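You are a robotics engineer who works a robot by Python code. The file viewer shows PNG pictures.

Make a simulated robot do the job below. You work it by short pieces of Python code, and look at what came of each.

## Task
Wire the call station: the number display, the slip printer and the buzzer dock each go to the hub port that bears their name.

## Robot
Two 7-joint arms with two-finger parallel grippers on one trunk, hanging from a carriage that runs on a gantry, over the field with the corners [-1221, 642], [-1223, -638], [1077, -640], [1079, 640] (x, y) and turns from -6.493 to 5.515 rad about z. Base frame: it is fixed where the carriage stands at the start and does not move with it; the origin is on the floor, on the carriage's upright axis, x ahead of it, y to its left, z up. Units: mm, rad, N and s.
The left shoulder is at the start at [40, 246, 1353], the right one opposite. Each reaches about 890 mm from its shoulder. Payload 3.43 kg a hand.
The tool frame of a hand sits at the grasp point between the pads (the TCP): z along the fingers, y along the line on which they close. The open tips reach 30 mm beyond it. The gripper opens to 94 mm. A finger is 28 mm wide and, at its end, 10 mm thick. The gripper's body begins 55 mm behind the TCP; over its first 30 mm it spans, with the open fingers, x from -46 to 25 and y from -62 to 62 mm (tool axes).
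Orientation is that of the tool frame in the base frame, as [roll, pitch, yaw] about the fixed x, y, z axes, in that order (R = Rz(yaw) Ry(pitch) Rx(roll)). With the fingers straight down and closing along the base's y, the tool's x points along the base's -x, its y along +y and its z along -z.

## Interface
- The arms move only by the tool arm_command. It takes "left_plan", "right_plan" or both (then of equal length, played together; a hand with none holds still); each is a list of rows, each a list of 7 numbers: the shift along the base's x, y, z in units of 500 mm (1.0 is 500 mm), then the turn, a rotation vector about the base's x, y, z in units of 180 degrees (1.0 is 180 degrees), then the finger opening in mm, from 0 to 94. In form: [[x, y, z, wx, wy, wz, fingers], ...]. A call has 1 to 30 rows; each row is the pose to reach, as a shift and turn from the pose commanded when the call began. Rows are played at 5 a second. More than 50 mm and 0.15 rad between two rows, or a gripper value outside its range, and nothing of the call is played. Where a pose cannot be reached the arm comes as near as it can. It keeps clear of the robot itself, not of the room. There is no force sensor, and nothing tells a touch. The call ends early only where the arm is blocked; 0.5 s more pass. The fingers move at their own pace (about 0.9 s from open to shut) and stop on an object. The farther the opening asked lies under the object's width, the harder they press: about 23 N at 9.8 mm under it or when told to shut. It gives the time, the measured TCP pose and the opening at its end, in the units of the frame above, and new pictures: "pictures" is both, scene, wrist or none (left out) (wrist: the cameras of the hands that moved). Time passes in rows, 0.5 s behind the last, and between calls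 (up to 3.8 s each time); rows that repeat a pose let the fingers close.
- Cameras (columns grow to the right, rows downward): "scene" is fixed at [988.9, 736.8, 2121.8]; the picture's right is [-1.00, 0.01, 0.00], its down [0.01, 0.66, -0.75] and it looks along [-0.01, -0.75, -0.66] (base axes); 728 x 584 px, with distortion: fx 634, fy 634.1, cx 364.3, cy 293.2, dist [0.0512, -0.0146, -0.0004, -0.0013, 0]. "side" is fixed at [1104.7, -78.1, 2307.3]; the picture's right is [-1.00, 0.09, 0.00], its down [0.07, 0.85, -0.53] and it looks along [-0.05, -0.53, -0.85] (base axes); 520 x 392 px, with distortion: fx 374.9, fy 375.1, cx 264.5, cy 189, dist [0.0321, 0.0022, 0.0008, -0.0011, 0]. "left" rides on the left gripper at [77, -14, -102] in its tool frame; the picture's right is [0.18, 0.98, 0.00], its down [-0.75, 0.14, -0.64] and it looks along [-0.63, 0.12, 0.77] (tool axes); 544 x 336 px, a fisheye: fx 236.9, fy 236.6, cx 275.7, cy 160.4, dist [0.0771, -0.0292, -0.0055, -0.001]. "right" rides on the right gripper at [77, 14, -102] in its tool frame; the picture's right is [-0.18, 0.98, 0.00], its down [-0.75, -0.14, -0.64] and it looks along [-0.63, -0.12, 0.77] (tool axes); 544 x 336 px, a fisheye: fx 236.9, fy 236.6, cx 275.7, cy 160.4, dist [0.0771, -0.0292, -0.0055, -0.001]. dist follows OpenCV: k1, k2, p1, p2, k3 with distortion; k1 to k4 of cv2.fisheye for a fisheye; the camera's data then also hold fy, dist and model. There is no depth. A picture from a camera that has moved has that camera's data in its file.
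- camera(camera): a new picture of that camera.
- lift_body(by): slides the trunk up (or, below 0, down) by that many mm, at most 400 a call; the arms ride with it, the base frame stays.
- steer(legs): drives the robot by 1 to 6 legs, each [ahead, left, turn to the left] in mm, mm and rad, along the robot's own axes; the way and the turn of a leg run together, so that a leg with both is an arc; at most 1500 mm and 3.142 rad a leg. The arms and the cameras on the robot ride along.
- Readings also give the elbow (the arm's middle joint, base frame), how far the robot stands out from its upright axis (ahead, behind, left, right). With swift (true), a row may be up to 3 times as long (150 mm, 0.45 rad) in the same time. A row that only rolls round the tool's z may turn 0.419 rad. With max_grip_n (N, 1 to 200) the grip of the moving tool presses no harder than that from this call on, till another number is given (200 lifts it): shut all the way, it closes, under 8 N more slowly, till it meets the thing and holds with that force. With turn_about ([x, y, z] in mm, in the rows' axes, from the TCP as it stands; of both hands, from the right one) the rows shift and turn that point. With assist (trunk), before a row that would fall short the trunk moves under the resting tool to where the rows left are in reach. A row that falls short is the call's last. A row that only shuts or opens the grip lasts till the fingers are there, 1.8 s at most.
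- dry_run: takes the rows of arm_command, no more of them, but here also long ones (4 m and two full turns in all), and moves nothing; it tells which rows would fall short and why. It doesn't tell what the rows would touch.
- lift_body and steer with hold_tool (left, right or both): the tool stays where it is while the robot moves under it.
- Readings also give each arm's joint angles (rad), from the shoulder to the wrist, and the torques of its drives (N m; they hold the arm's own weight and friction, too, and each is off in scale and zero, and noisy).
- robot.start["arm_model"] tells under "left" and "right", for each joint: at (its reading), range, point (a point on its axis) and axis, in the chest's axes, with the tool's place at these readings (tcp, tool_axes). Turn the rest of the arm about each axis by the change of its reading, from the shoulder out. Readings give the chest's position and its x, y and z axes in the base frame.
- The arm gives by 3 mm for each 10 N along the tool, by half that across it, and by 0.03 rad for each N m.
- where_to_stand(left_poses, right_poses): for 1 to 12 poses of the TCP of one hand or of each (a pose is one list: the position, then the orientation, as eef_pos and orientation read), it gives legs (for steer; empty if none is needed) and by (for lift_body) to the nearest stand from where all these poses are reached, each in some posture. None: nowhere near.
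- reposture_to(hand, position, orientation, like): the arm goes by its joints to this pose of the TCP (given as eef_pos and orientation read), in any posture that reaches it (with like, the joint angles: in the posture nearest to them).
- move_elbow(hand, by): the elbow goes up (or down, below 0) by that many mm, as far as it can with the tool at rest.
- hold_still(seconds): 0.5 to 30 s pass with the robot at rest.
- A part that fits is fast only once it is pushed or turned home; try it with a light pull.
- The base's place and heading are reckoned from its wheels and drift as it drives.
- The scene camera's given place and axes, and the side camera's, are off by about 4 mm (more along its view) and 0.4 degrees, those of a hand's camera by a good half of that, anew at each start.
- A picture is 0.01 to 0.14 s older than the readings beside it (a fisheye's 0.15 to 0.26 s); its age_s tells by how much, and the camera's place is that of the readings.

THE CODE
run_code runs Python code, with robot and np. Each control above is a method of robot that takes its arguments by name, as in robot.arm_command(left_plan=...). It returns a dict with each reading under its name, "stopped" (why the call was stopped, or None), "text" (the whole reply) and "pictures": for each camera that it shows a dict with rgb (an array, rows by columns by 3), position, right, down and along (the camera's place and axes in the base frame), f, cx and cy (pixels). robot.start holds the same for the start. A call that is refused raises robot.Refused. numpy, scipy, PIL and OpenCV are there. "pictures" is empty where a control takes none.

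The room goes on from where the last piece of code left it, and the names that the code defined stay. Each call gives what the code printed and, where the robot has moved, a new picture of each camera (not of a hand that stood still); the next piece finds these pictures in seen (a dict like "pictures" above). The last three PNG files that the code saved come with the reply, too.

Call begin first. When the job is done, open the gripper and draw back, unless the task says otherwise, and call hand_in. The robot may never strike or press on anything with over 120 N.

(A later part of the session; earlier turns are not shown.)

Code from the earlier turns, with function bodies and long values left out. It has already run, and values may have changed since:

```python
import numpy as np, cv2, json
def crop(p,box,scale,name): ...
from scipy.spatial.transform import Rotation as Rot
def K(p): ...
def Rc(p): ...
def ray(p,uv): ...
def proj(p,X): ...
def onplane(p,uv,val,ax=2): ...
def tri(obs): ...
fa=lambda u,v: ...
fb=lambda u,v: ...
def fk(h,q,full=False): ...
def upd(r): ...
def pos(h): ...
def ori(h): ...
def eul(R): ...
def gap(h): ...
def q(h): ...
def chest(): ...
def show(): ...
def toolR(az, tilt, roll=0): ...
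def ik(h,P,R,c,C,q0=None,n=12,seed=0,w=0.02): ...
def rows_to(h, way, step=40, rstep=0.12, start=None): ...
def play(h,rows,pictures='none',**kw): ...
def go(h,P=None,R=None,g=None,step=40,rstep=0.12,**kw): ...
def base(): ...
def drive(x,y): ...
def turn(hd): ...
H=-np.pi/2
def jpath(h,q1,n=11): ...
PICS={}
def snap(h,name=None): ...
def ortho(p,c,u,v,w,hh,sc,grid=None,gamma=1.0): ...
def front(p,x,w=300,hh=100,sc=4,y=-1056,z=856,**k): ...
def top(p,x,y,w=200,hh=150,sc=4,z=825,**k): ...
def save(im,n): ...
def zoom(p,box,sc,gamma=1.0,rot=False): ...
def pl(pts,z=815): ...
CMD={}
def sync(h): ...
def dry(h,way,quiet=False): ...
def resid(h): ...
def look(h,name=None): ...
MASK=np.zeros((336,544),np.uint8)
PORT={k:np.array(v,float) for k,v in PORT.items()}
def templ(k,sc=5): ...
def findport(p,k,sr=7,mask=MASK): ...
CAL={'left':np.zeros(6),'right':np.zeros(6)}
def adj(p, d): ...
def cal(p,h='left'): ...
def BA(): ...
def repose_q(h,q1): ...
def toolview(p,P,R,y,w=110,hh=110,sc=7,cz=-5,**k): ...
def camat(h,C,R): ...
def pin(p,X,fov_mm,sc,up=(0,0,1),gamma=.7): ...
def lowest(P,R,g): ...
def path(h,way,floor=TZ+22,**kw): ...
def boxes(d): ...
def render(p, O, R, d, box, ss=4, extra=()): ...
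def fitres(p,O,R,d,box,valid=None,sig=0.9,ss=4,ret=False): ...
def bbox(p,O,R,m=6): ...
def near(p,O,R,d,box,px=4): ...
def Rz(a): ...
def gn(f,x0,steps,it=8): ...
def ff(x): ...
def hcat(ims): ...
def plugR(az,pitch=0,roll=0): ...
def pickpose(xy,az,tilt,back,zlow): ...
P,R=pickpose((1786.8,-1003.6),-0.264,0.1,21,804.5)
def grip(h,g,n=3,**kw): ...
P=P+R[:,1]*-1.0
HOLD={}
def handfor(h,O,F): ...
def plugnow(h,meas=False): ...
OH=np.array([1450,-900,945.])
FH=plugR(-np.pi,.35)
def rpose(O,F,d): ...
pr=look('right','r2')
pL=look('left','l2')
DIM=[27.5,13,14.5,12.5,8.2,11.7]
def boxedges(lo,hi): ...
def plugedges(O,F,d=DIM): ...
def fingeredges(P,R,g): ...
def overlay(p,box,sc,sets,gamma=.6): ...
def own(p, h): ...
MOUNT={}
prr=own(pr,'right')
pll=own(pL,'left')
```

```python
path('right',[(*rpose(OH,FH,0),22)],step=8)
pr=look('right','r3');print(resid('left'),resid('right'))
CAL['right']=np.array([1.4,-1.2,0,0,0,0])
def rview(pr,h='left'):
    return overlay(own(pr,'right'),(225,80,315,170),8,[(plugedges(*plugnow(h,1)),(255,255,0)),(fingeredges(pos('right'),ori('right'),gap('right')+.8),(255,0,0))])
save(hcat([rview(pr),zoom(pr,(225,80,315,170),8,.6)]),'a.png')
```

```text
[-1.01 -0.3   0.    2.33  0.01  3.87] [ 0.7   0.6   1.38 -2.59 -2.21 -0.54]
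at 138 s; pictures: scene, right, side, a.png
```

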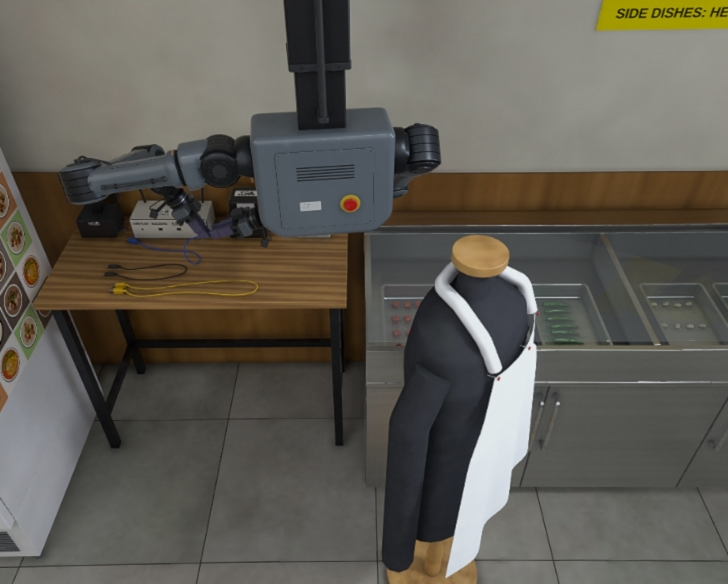

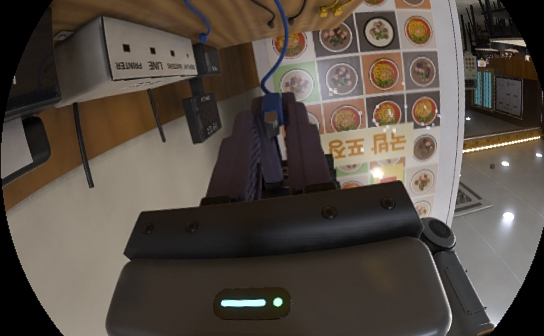

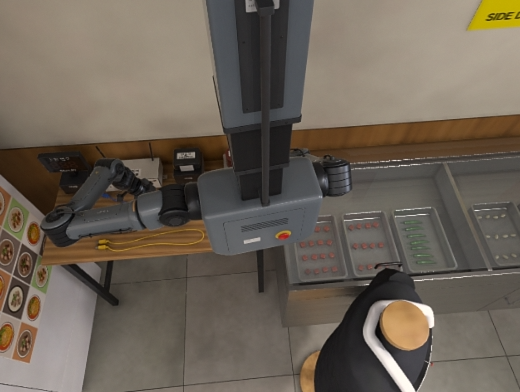

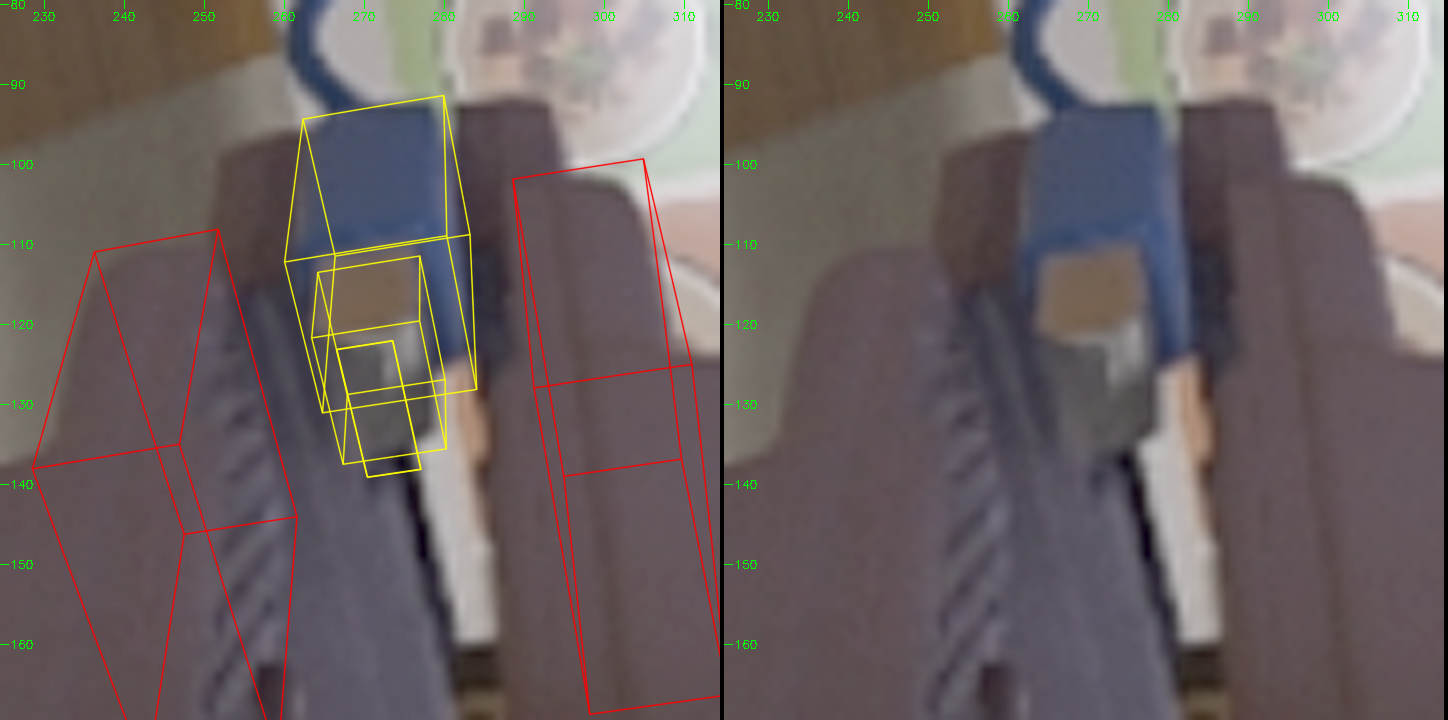

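```python
path('right',[(*rpose(OH,FH,-1),22)],step=8)
grip('right',0);pr=look('right','r4');print(gap('right'),gap('left'),resid('left'),resid('right'))
save(hcat([rview(pr),zoom(pr,(225,80,315,170),8,.6)]),'a.png')
```

```text
6.8 12.1 [-1.01 -0.3   0.1   2.33  0.01  3.87] [-0.54  0.1   0.73 -2.59 -2.21 -0.54]
at 140 s; pictures: scene, right, side, a.png
```

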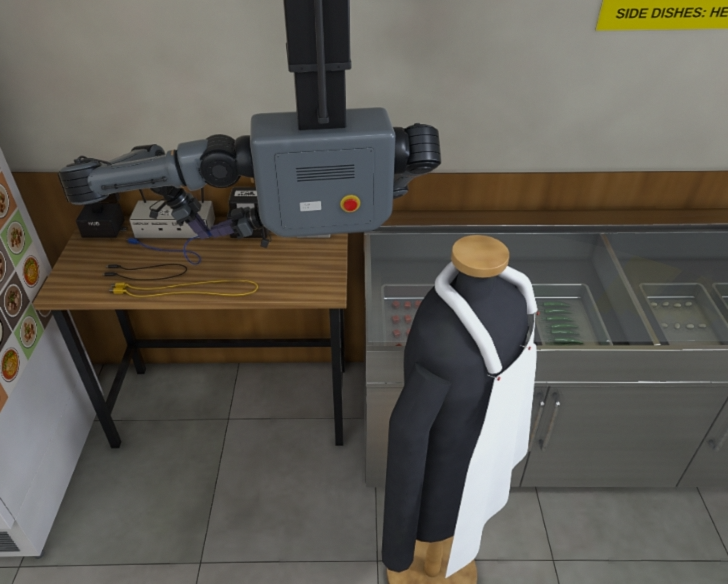

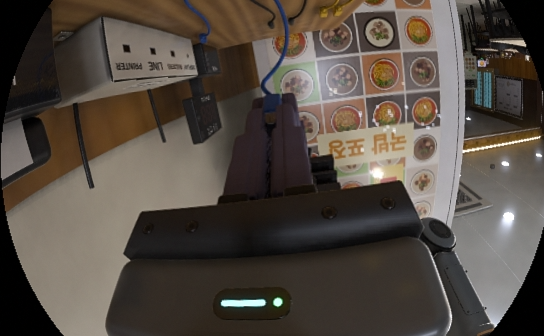

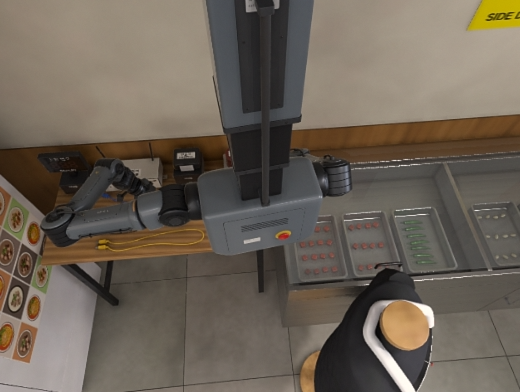

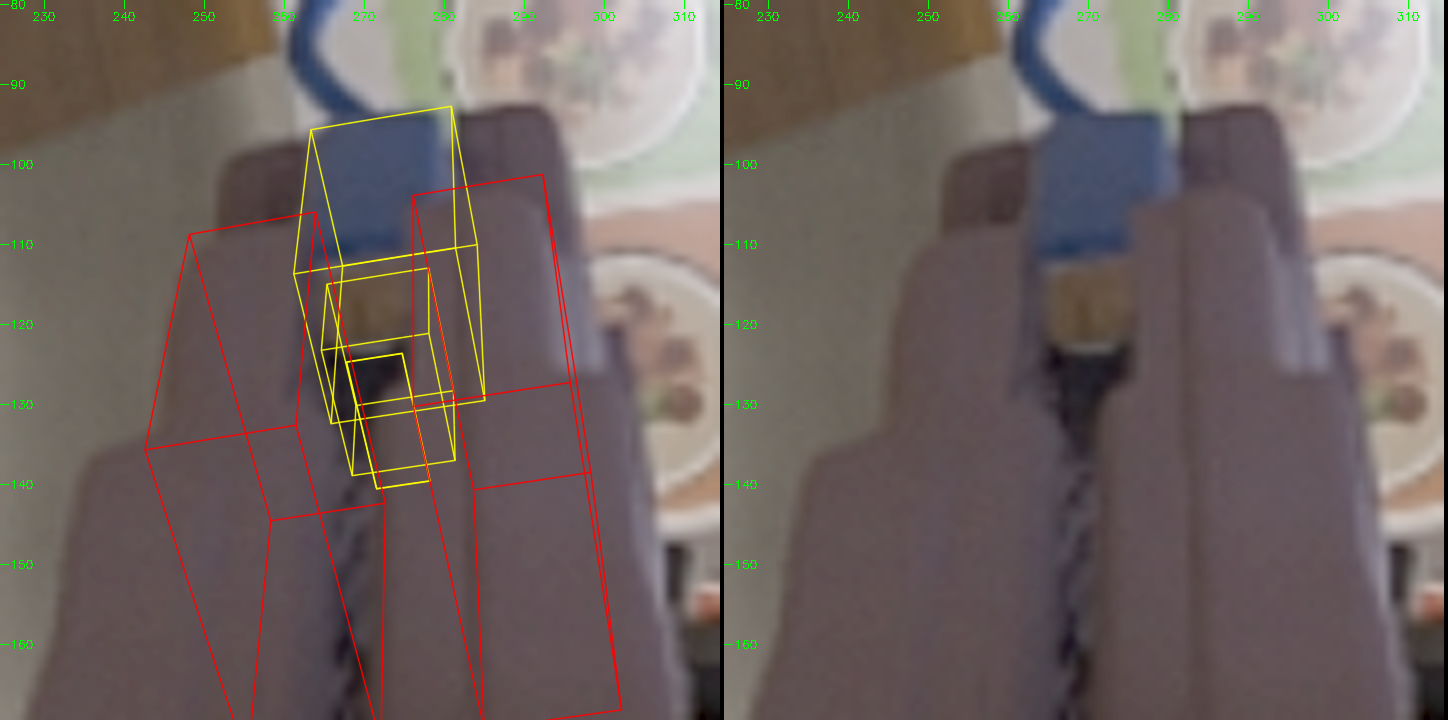

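```python
def give(frm,to):
    O,F=plugnow(frm);P,R=CMD[to];HOLD[to]=(R.T@(O-P),R.T@F);print(to,HOLD[to][0])
give('left','right')
grip('left',36);pr=look('right','r5');print(gap('right'))
P,R=CMD['left'];path('left',[(P-R[:,2]*35,R,36)],step=12)
pa=look('left','l3')
FH2=FH@Rot.from_euler('x',np.pi/2).as_matrix()
path('right',[(*handfor('right',OH,FH2),0)],rstep=.1);pr2=look('right','r6');pb=look('left','l4');show()
def lview(p,h,box=(235,70,325,160)):
    return overlay(own(p,'left'),box,8,[(plugedges(*plugnow(h,1)),(255,255,0))])
save(hcat([zoom(pr,(235,80,305,170),8,.6),zoom(pr2,(235,80,305,170),8,.6)]),'a.png')
save(hcat([zoom(pa,(235,70,325,160),8,.6),lview(pb,'right')]),'b.png')
```

```text
right [-0.  0. 32.]
6.8
left [1496.9 -899.9  994.5] [-3.14  0.45  0.01] gap 35.8 q [-0.09  1.6  -0.28  2.05 -1.08  0.29  0.34] elb [1664.2, -637.0, 1341.6]
right [1419.7 -899.5  957. ] [-1.92  0.   -1.58] gap 6.8 q [ 1.16 -0.13 -2.15  1.5   0.28 -0.3  -0.3 ] elb [937.8, -990.7, 1190.5]
base [1072.0, -632.2, -1.449] chest [1072.9, -634.8, 1341.8] out [411.0, 94.0, 654.0, 310.0] t 148.7
at 149 s; pictures: scene, right, left, side, a.png, b.png
```

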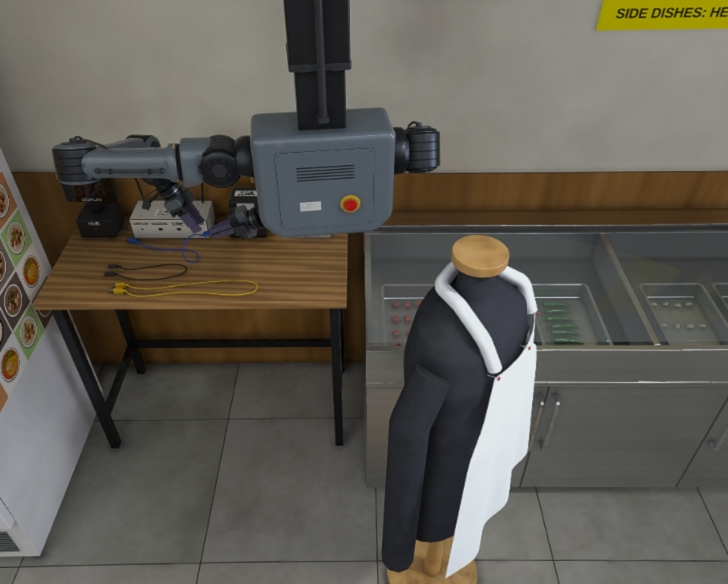

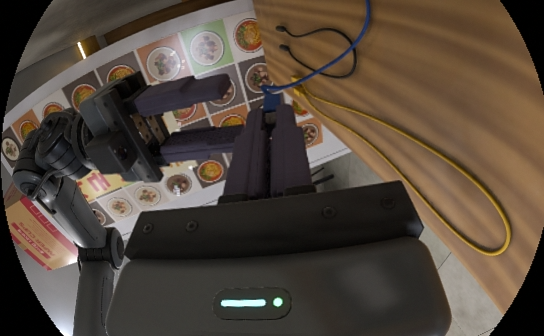

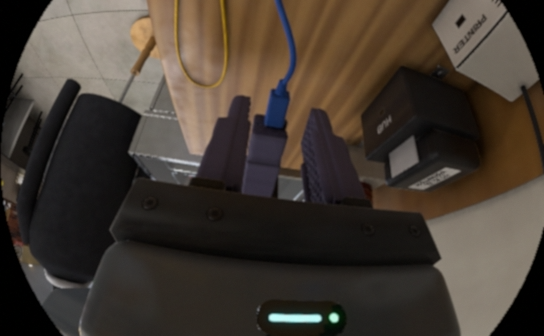

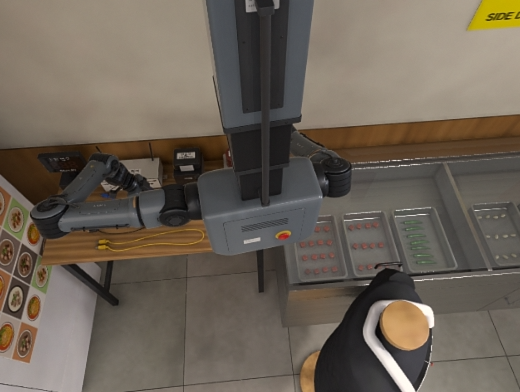

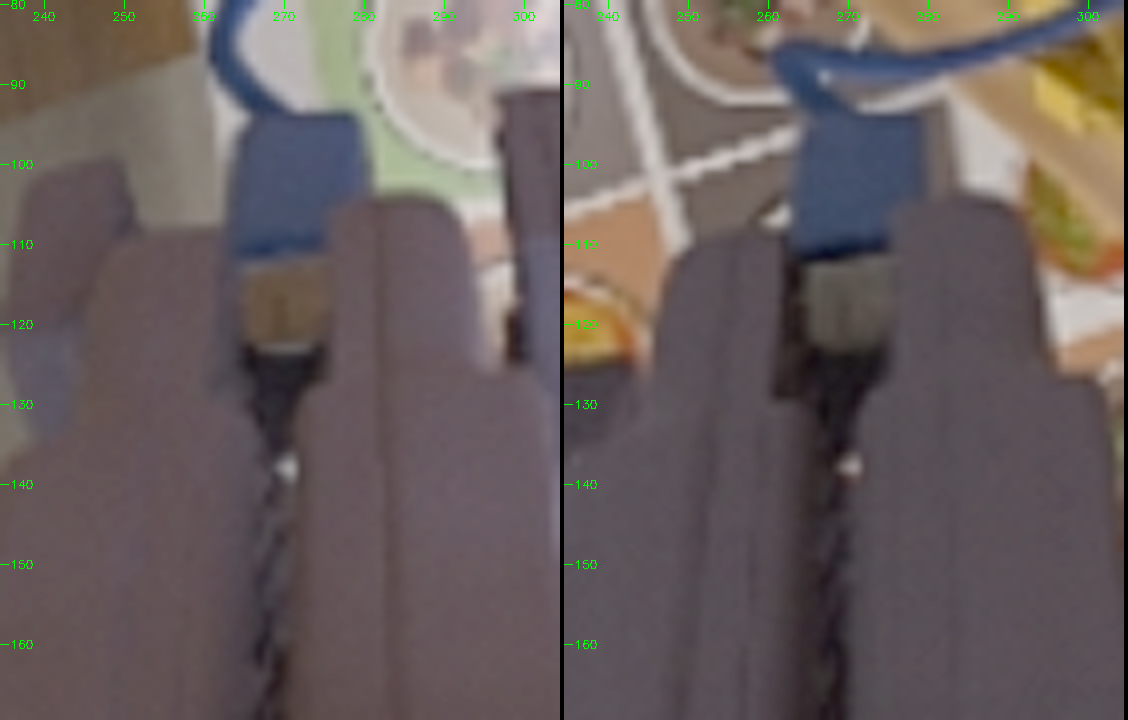

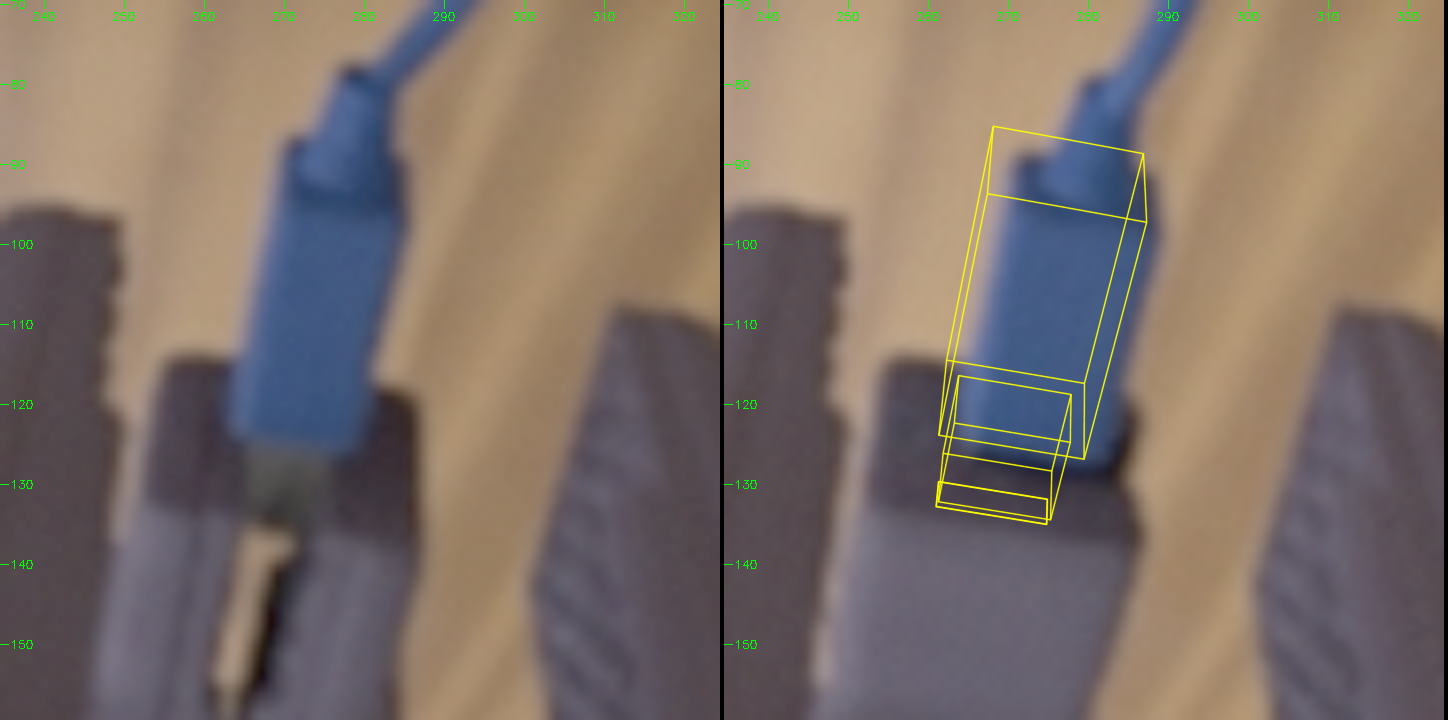

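```python
def lpose2(O,F,dy=0,up=0,tilt=.35,back=21.2):
    R=F@toolR(0,tilt);return O-F[:,0]*back-R[:,2]*(21+up)+R[:,1]*dy,R
path('left',[(*lpose2(OH,FH,1.5,25),32)],step=10);path('left',[(*lpose2(OH,FH,1.5,0),32)],step=8)
pb=look('left','l5');pr=look('right','r7');print(resid('left'),resid('right'))
save(hcat([overlay(own(pb,'left'),(235,90,325,180),8,[(plugedges(*plugnow('right',1)),(255,255,0)),(fingeredges(pos('left'),ori('left'),33),(0,255,255))]),zoom(pr,(225,60,315,150),8,.6)]),'a.png')
```

```text
[-0.04  0.   -0.09 -1.22 -1.    1.03] [-0.24  0.5   1.03  2.    1.2  -6.2 ]
at 152 s; pictures: scene, left, side, a.png
```

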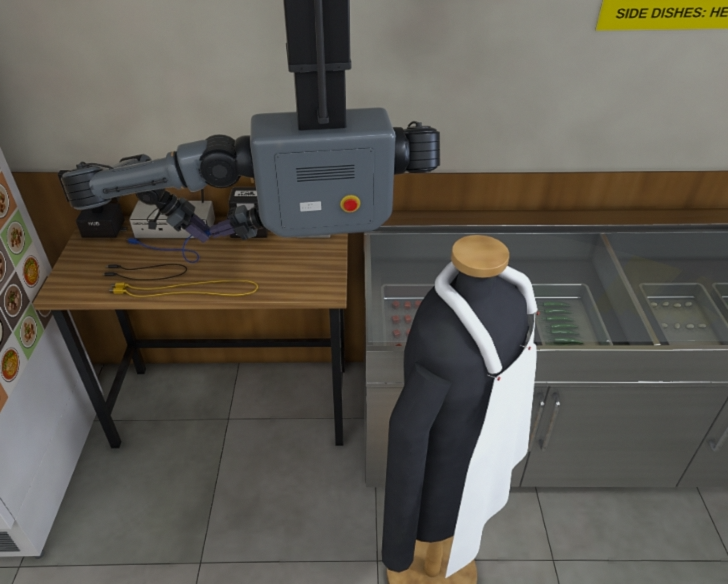

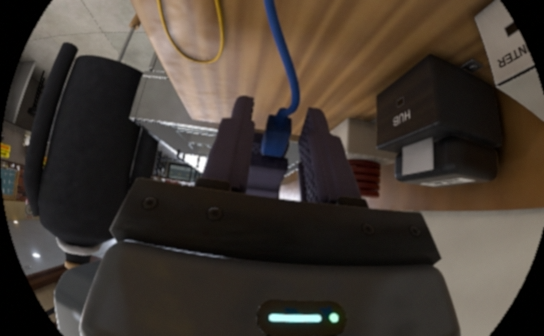

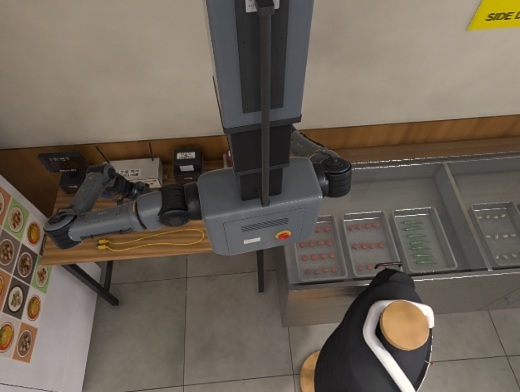

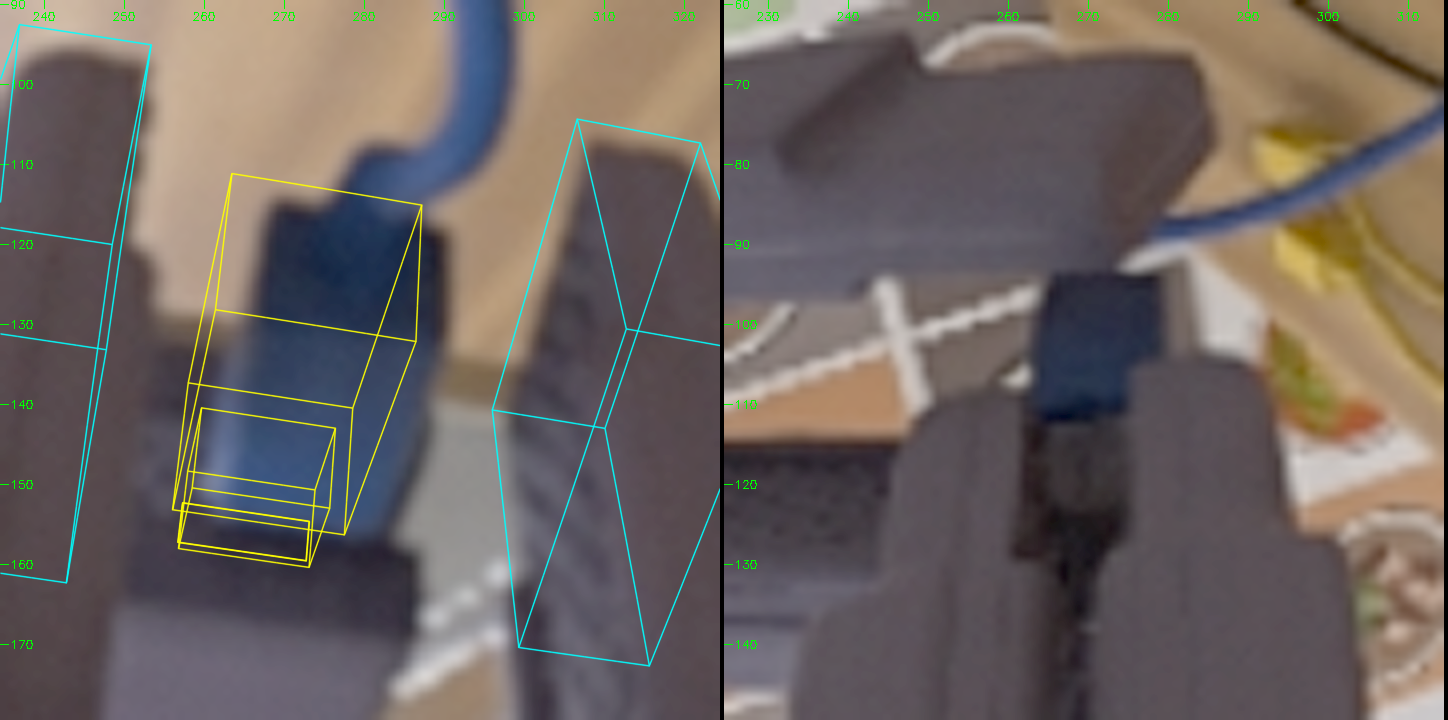

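```python
grip('left',0);print(gap('left'),gap('right'));assert gap('left')>10
give('right','left');HOLD['left']=(HOLD['left'][0]*[1,0,1],HOLD['left'][1])
pa=look('left','l6')
grip('right',30)
P,R=CMD['right'];path('right',[(P-R[:,2]*25,R,30)],step=10)
pb=look('left','l7');pr=look('right','r8');print(gap('left'),HOLD['left'])
save(hcat([zoom(pa,(245,90,315,180),8,.6),zoom(pb,(245,90,315,180),8,.6),overlay(own(pr,'right'),(235,60,305,150),8,[(plugedges(*plugnow('left',1)),(255,255,0))])]),'a.png')
```

```text
13.9 6.8
left [-19.91  -1.5   28.27]
13.9 (array([-19.91,  -0.  ,  28.27]), array([[-0.94, -0.34, -0.  ],
       [-0.  ,  0.  , -1.  ],
       [ 0.34, -0.94, -0.  ]]))
at 157 s; pictures: scene, right, left, side, a.png
```

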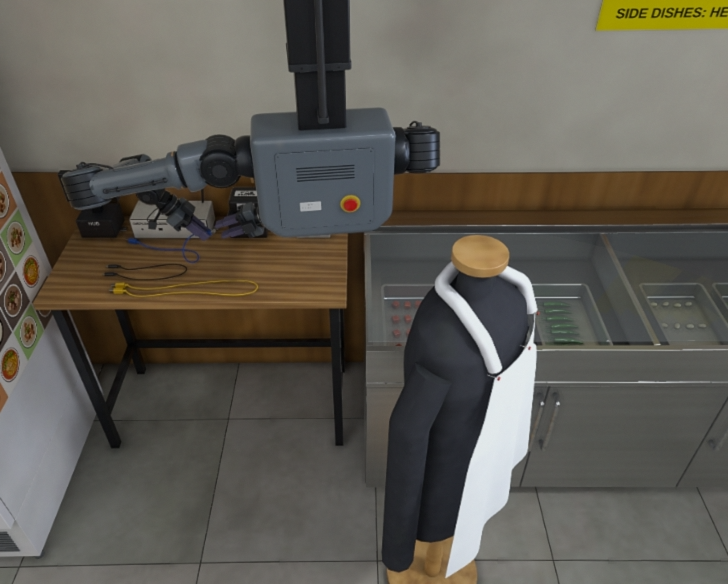

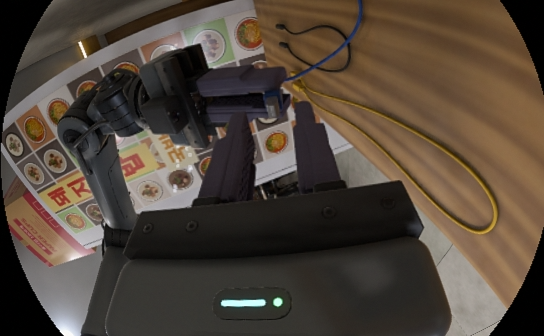

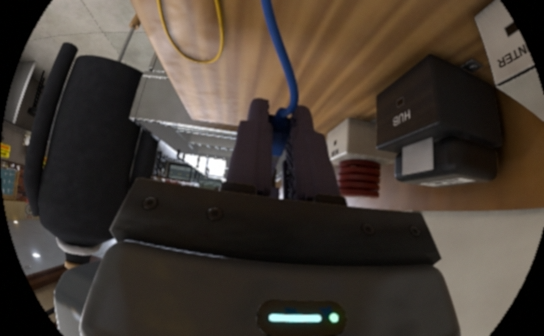

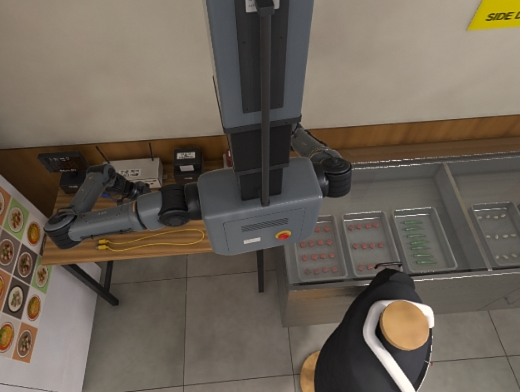

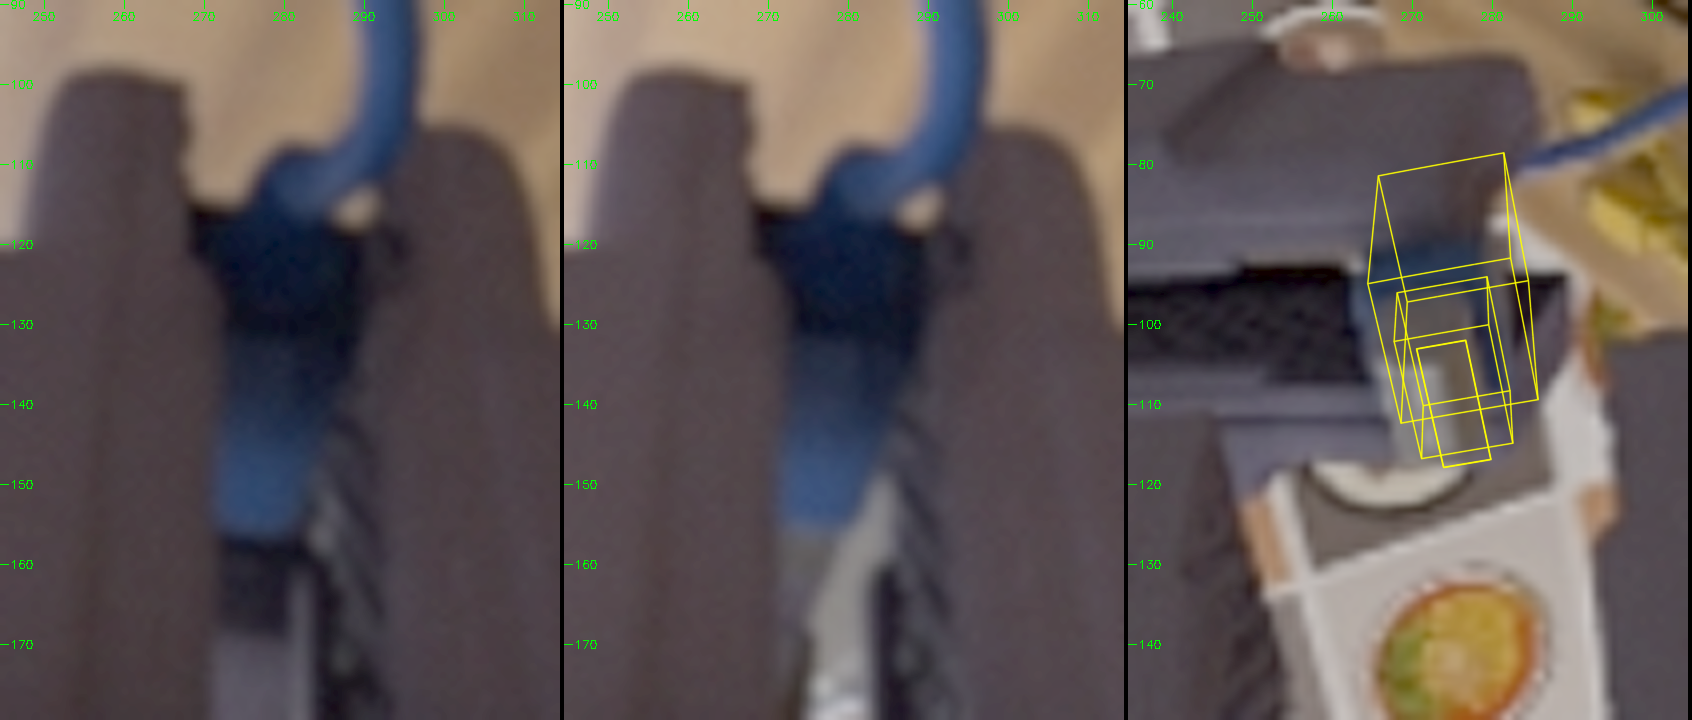

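```python
Rx=lambda a:Rot.from_euler('x',a).as_matrix()
HOLD['left']=(HOLD['left'][0],HOLD['left'][1]@Rx(-np.pi/2));print(HOLD['left'])
DIM=[27.5,13,15,12.5,8.2,11.7]
def flat(O,F): return plugedges(O,F@Rx(np.pi/2))
path('right',[(*rpose(OH,FH2,70),60)]);path('right',[(*rpose(OH,FH,70),94),((1330,-905,935),toolR(0,.9),94)])
path('left',[(*handfor('left',(1460,-905,935),plugR(-2.3,.15)),0),(*handfor('left',(1420,-915,920),plugR(H,0)),0)],step=25,rstep=.1)
path('right',[((1352,-912,922),toolR(0,.88),94)],step=15)
pr=look('right','r9');pb=look('left','l8');show()
def sideview(pr,y=-5):
    return toolview(own(pr,'right'),pos('left'),ori('left'),y,w=90,hh=60,sc=14,cz=20,gamma=.6)
save(sideview(pr),'a.png')
```

```text
(array([-19.91,  -0.  ,  28.27]), array([[-0.94,  0.  , -0.34],
       [-0.  ,  1.  ,  0.  ],
       [ 0.34, -0.  , -0.94]]))
left [1420.1 -887.4  939. ] [-3.14  0.35  1.57] gap 13.9 q [-0.05  1.4  -0.57  2.42 -0.9  -0.76  2.03] elb [1652.6, -629.2, 1267.7]
right [1351.3 -911.4  922. ] [3.14 0.88 3.14] gap 94.0 q [ 0.97  0.09 -1.77  1.64 -0.35 -0.45  1.12] elb [869.5, -976.9, 1143.5]
base [1072.0, -632.2, -1.449] chest [1072.9, -634.8, 1342.5] out [389.0, 94.0, 653.0, 315.0] t 168.2
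at 168 s; pictures: scene, right, left, side, a.png
```

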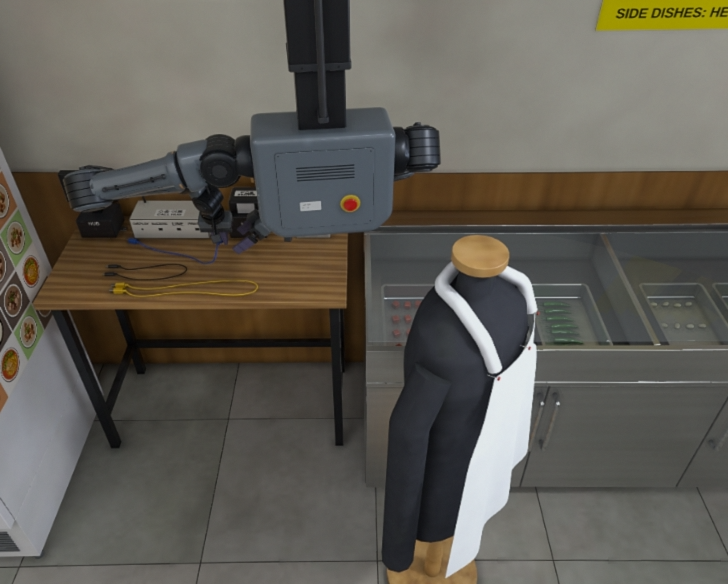

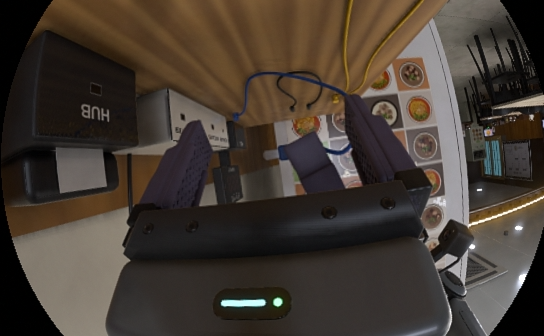

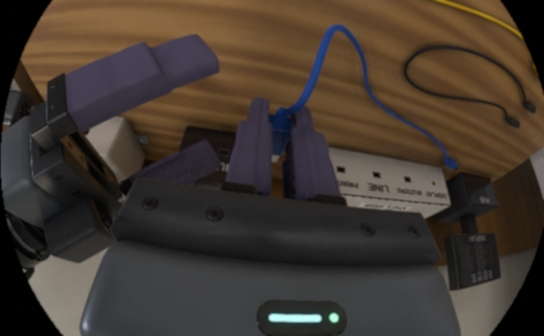

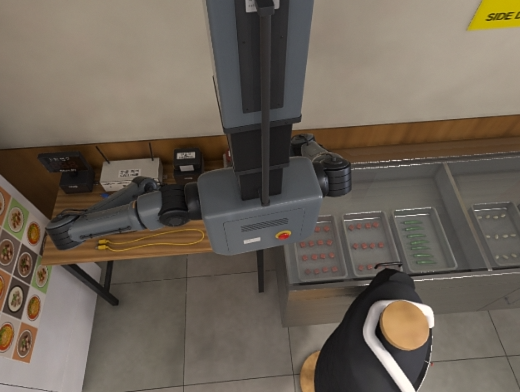

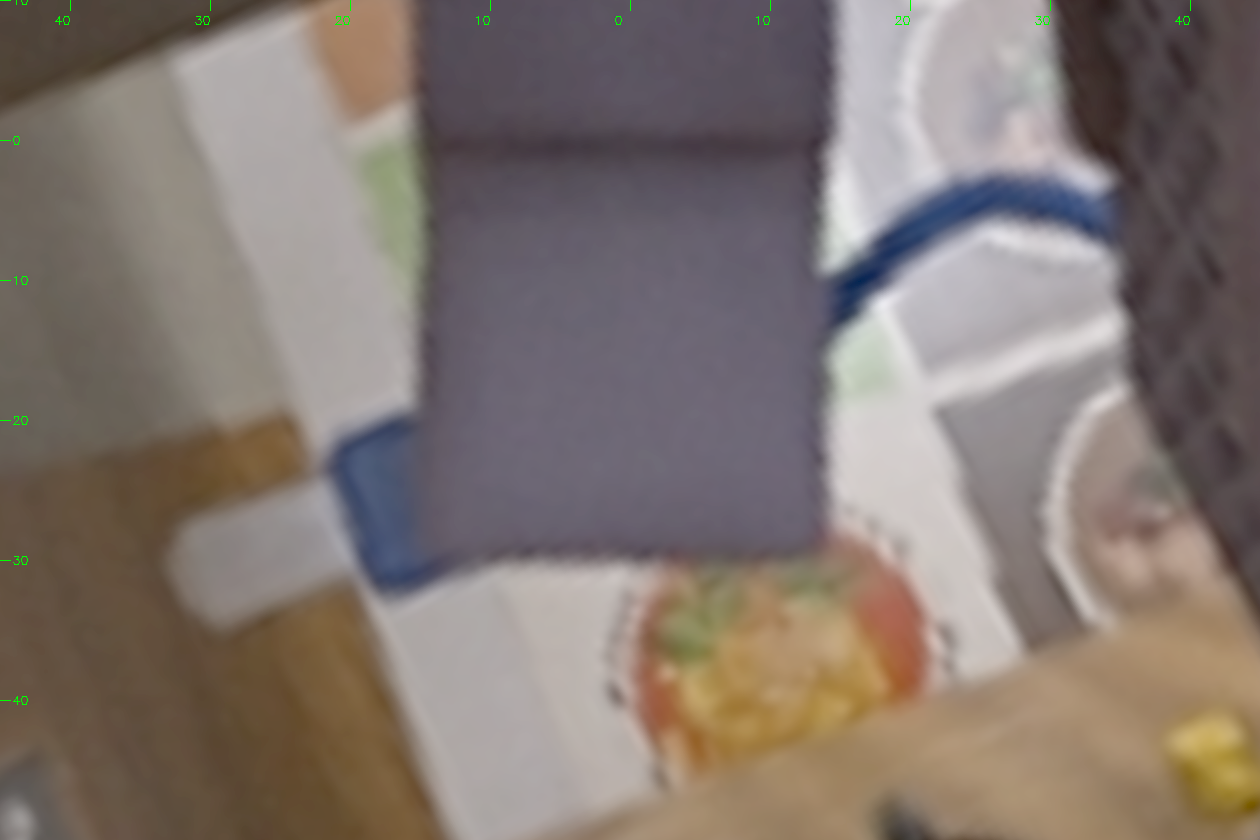

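```python
HOLD['left']=(np.array([-19.4,0,27.8]),HOLD['left'][1])
FI=plugR(H)
def at(k,d,dx=0,dz=0): return handfor('left',PORT[k]+[dx,d,dz],FI)
path('right',[((1250,-930,930),toolR(-.2,.8),94),((1235,-960,872),toolR(-.5,.75),94)],step=25)
path('left',[(*at('dP',90,40,40),0),(*at('dP',28,35),0)],step=20,floor=815)
MASKC=np.zeros((336,544),np.uint8)
cv2.fillPoly(MASKC,[np.array([(247,94),(270,94),(300,100),(314,106),(318,128),(330,136),(342,192),(350,198),(420,202),(434,205),(446,260),(466,336),(76,336),(90,270),(108,238),(113,222),(134,175),(218,178),(228,165),(235,118),(245,116)])],1)
pa=look('left','i1');print(resid('left'),findport(own(pa,'left'),'dP',mask=None),findport(cal(pa),'dP',mask=None))
path('left',[(*at('dP',28,-35),0)],step=15,floor=815)
pb=look('left','i2');print(resid('left'),findport(own(pb,'left'),'dP',mask=None),findport(cal(pb),'dP',mask=None))
path('left',[(*at('dP',28,0),0)],step=15,floor=815)
pc=look('left','i3');pr=look('right','r10');print(resid('left'));show()
save(np.vstack([front(own(p,'left'),1372,150,60,8,y=PORT['dP'][1],z=843,grid=10,gamma=.5) for p in(pa,pb,pc)]),'a.png')
```

```text
[ 0.37 -0.56  0.54  3.    0.56  0.  ] (array([220.03, 158.01]), np.float32(0.3732552), array([ 1372.15, -1064.2 ,   841.82])) (array([219.97, 158.  ]), np.float32(0.36754283), array([ 1372.53, -1064.2 ,   840.84]))
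[-0.13  0.84 -0.06  3.    1.5  -0.34] None (array([305.77, 167.25]), np.float32(0.18882076), array([ 1370.26, -1064.2 ,   835.86]))
[0.87 0.64 0.14 3.   0.56 0.  ]
left [ 1373.  -1007.8   860.9] [-3.14  0.35  1.57] gap 13.9 q [ 0.23  0.86 -0.67  1.95 -1.06 -0.91  1.79] elb [1575.9, -692.3, 1119.8]
right [1234.7 -960.2  872.1] [-3.14  0.75  2.64] gap 94.0 q [ 0.88  0.33 -1.82  1.82 -0.16 -0.83  1.25] elb [785.2, -961.1, 1126.2]
base [1072.0, -632.2, -1.449] chest [1072.9, -634.8, 1342.3] out [431.0, 94.0, 574.0, 391.0] t 176.7
at 177 s; pictures: scene, right, left, side, a.png
```

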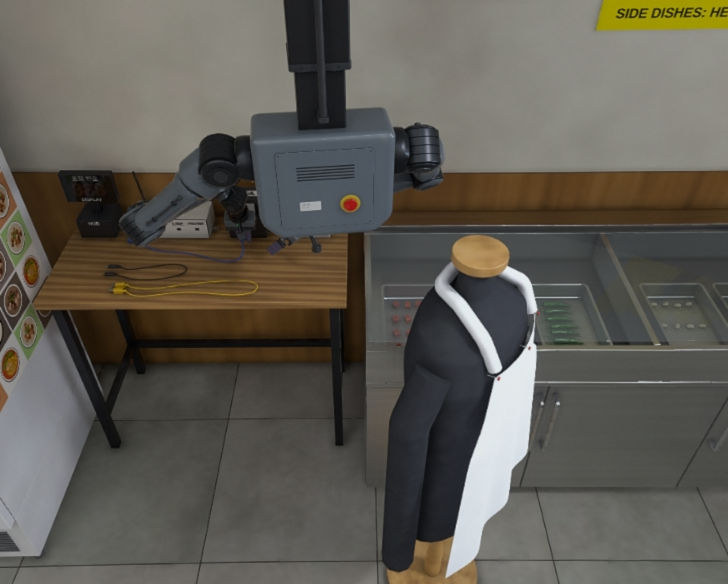

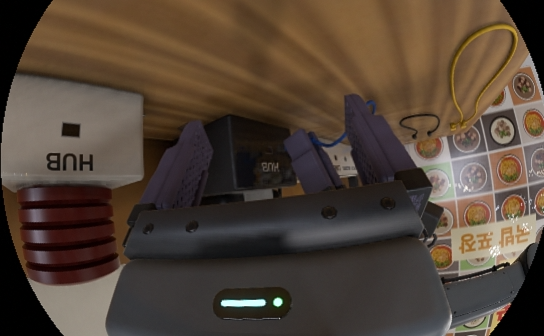

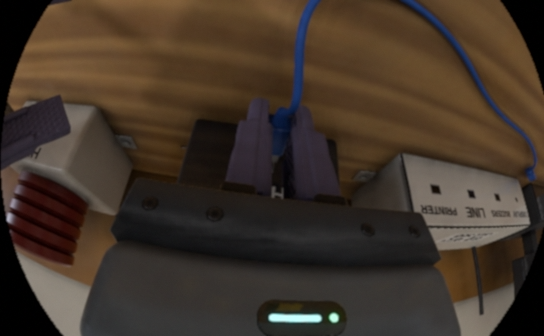

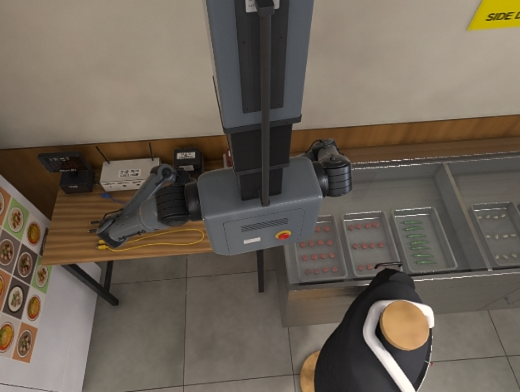

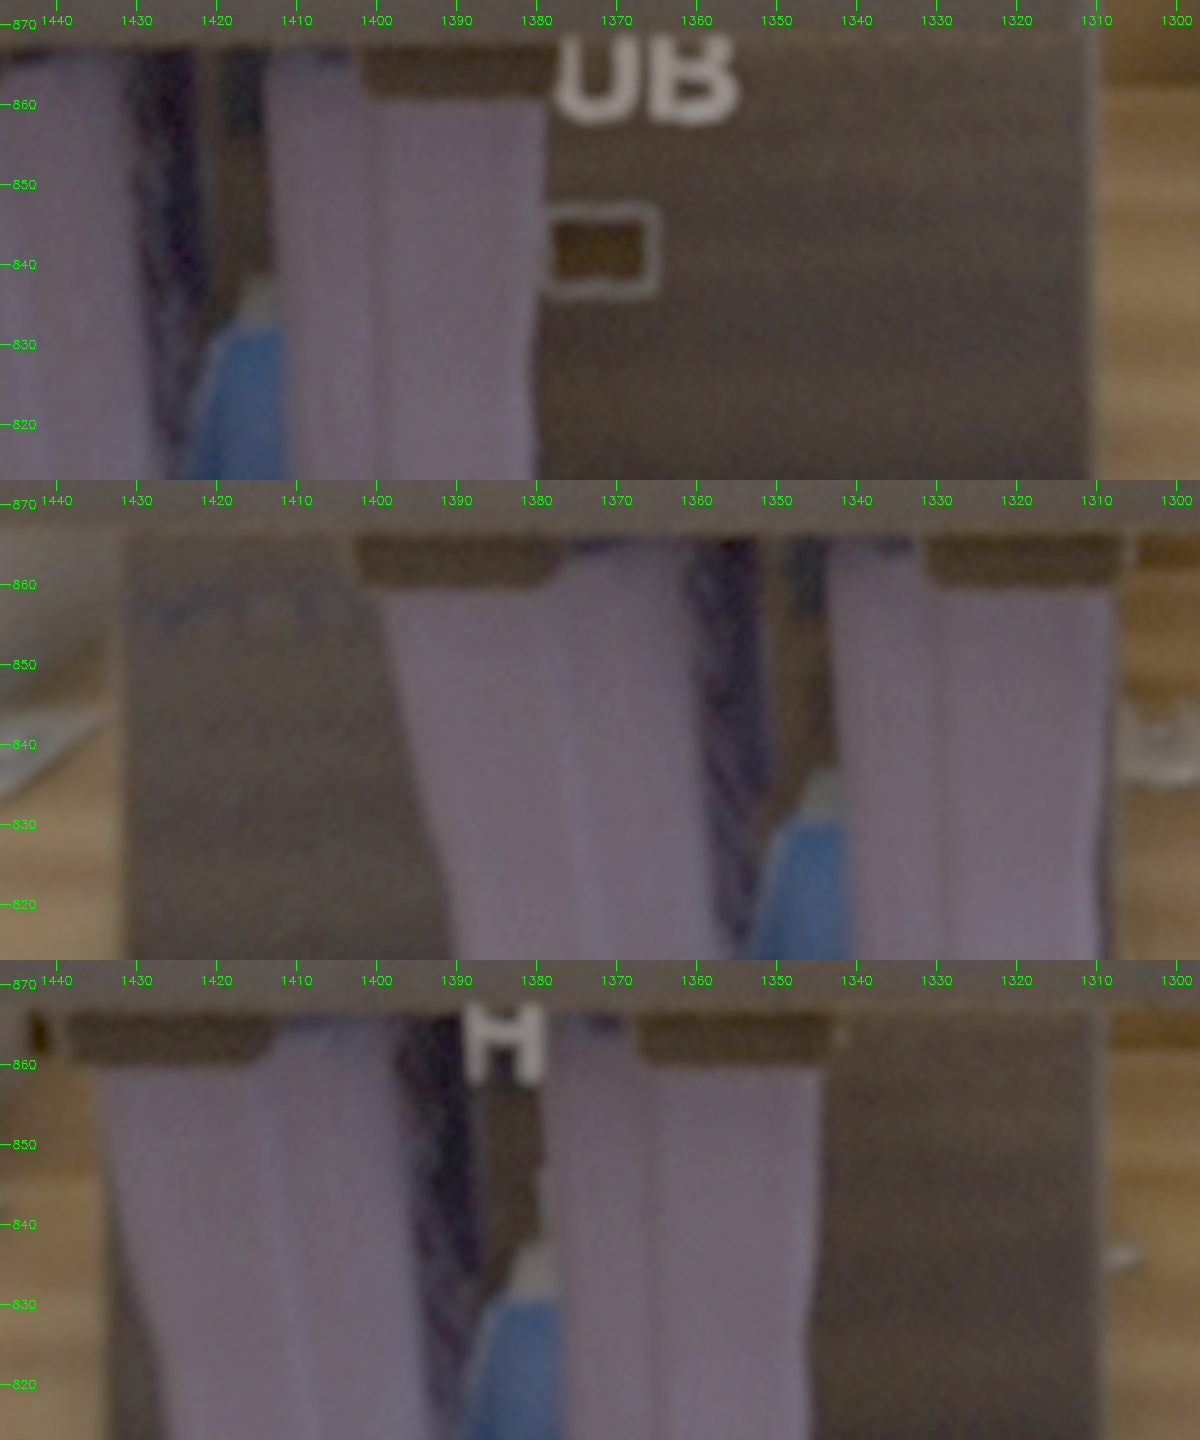

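```python
def omask(p,mask,c,w,hh,sc):
    o=dict(p);m=mask.copy();Y,X=np.mgrid[:336,:544];m[np.hypot(X-272,Y-165)>255]=1
    o['rgb']=np.repeat((1-m)[...,None]*255,3,2).astype(np.uint8);return ortho(o,c,(-1,0,0),(0,0,-1),w,hh,sc)[...,0]>250
def feat(im,m,sc):
    g=np.log(im.astype(np.float32).mean(2)+8);m=m.astype(np.float32)
    a=cv2.GaussianBlur(g*m,(0,0),.5*sc)/(cv2.GaussianBlur(m,(0,0),.5*sc)+1e-6)
    gx=cv2.Sobel(a,cv2.CV_32F,1,0);gy=cv2.Sobel(a,cv2.CV_32F,0,1)
    return np.dstack([gx,gy]),cv2.erode(m,np.ones((2*sc+1,2*sc+1)))>0
def refpic(n,k):
    p=cal(PICS[n]);f=findport(p,k);p=dict(p);p['position']=p['position']+(PORT[k]-f[2]);return p
def register(p,k,refs,mask,half=(66,45),sc=4,sr=3,depth=False,show=True):
    c=PORT[k];w,hh=2*half[0],2*half[1]
    RF=[feat(ortho(r_,c,(-1,0,0),(0,0,-1),w,hh,sc),omask(r_,MASK,c,w,hh,sc),sc) for r_ in refs]
    def score(d):
        o=dict(p);o['position']=p['position']+d
        f,m=feat(ortho(o,c,(-1,0,0),(0,0,-1),w,hh,sc),omask(o,mask,c,w,hh,sc),sc);t=0
        for rf,rm in RF:
            mm=m&rm;a=f[mm];b=rf[mm];t+=(a*b).sum()/np.sqrt((a*a).sum()*(b*b).sum())
        return t/len(RF)
    from scipy.optimize import minimize
    n=3 if depth else 2
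    v=(c-p['position']);v/=np.linalg.norm(v)
    D=lambda x:np.array([x[0],0,x[1]])+(v*x[2] if depth else 0)
    so=minimize(lambda x:-score(D(x)),np.zeros(n),method='Nelder-Mead',options=dict(initial_simplex=np.vstack([np.zeros(n),np.eye(n)*.8]),xatol=.04,fatol=1e-4))
    o=dict(p);o['position']=p['position']+D(so.x)
    if show:print('register',k,D(so.x),'ncc',round(-so.fun,2))
    return o,D(so.x)
REF={'dP':[refpic('h9','dP'),refpic('h10','dP')]}
MASKS=np.zeros((336,544),np.uint8)
cv2.fillPoly(MASKS,[np.array([(247,94),(270,94),(300,100),(314,106),(318,128),(330,136),(342,192),(350,198),(420,202),(434,205),(446,260),(466,336),(76,336),(90,270),(108,238),(113,222),(134,175),(218,178),(228,165),(235,118),(245,116)])],1)
cv2.fillPoly(MASKS,[np.array([(273,170),(283,170),(283,196),(272,196)])],0)
for n in('i1','i2','i3'):
    register(own(PICS[n],'left'),'dP',REF['dP'],MASKS);register(own(PICS[n],'left'),'dP',REF['dP'],MASKS,depth=True)
def portedges(k,w=12.4,h=8.6):
    if k[1]=='D':
        a=np.linspace(0,2*np.pi,17);P=PORT[k]+np.c_[2.8*np.cos(a),0*a,2.8*np.sin(a)];return list(zip(P[:-1],P[1:]))
    return [(PORT[k]+a,PORT[k]+b) for a,b in boxedges((-w/2,0,-h/2),(w/2,0.01,h/2))]
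pl8=own(PICS['i3'],'left')
save(hcat([overlay(pl8,(250,105,305,185),11,[(flat(*plugnow('left',1)),(255,255,0))],.5),zoom(pl8,(250,105,305,185),11,.5)]),'a.png')
save(hcat([overlay(own(pr,'right'),(250,120,320,180),11,[(flat(*plugnow('left',1)),(255,255,0)),(portedges('dP'),(255,0,0))],.5),zoom(pr,(250,120,320,180),11,.5)]),'b.png')
```

```text
register dP [-0.28  0.   -0.58] ncc 0.84
register dP [0.3  2.52 0.9 ] ncc 0.88
register dP [ 2.52  0.   -1.52] ncc 0.56
register dP [0.22 5.05 2.59] ncc 0.74
register dP [ 0.3   0.   -0.28] ncc 0.85
register dP [0.05 1.96 0.8 ] ncc 0.89
at 177 s; pictures: a.png, b.png
```

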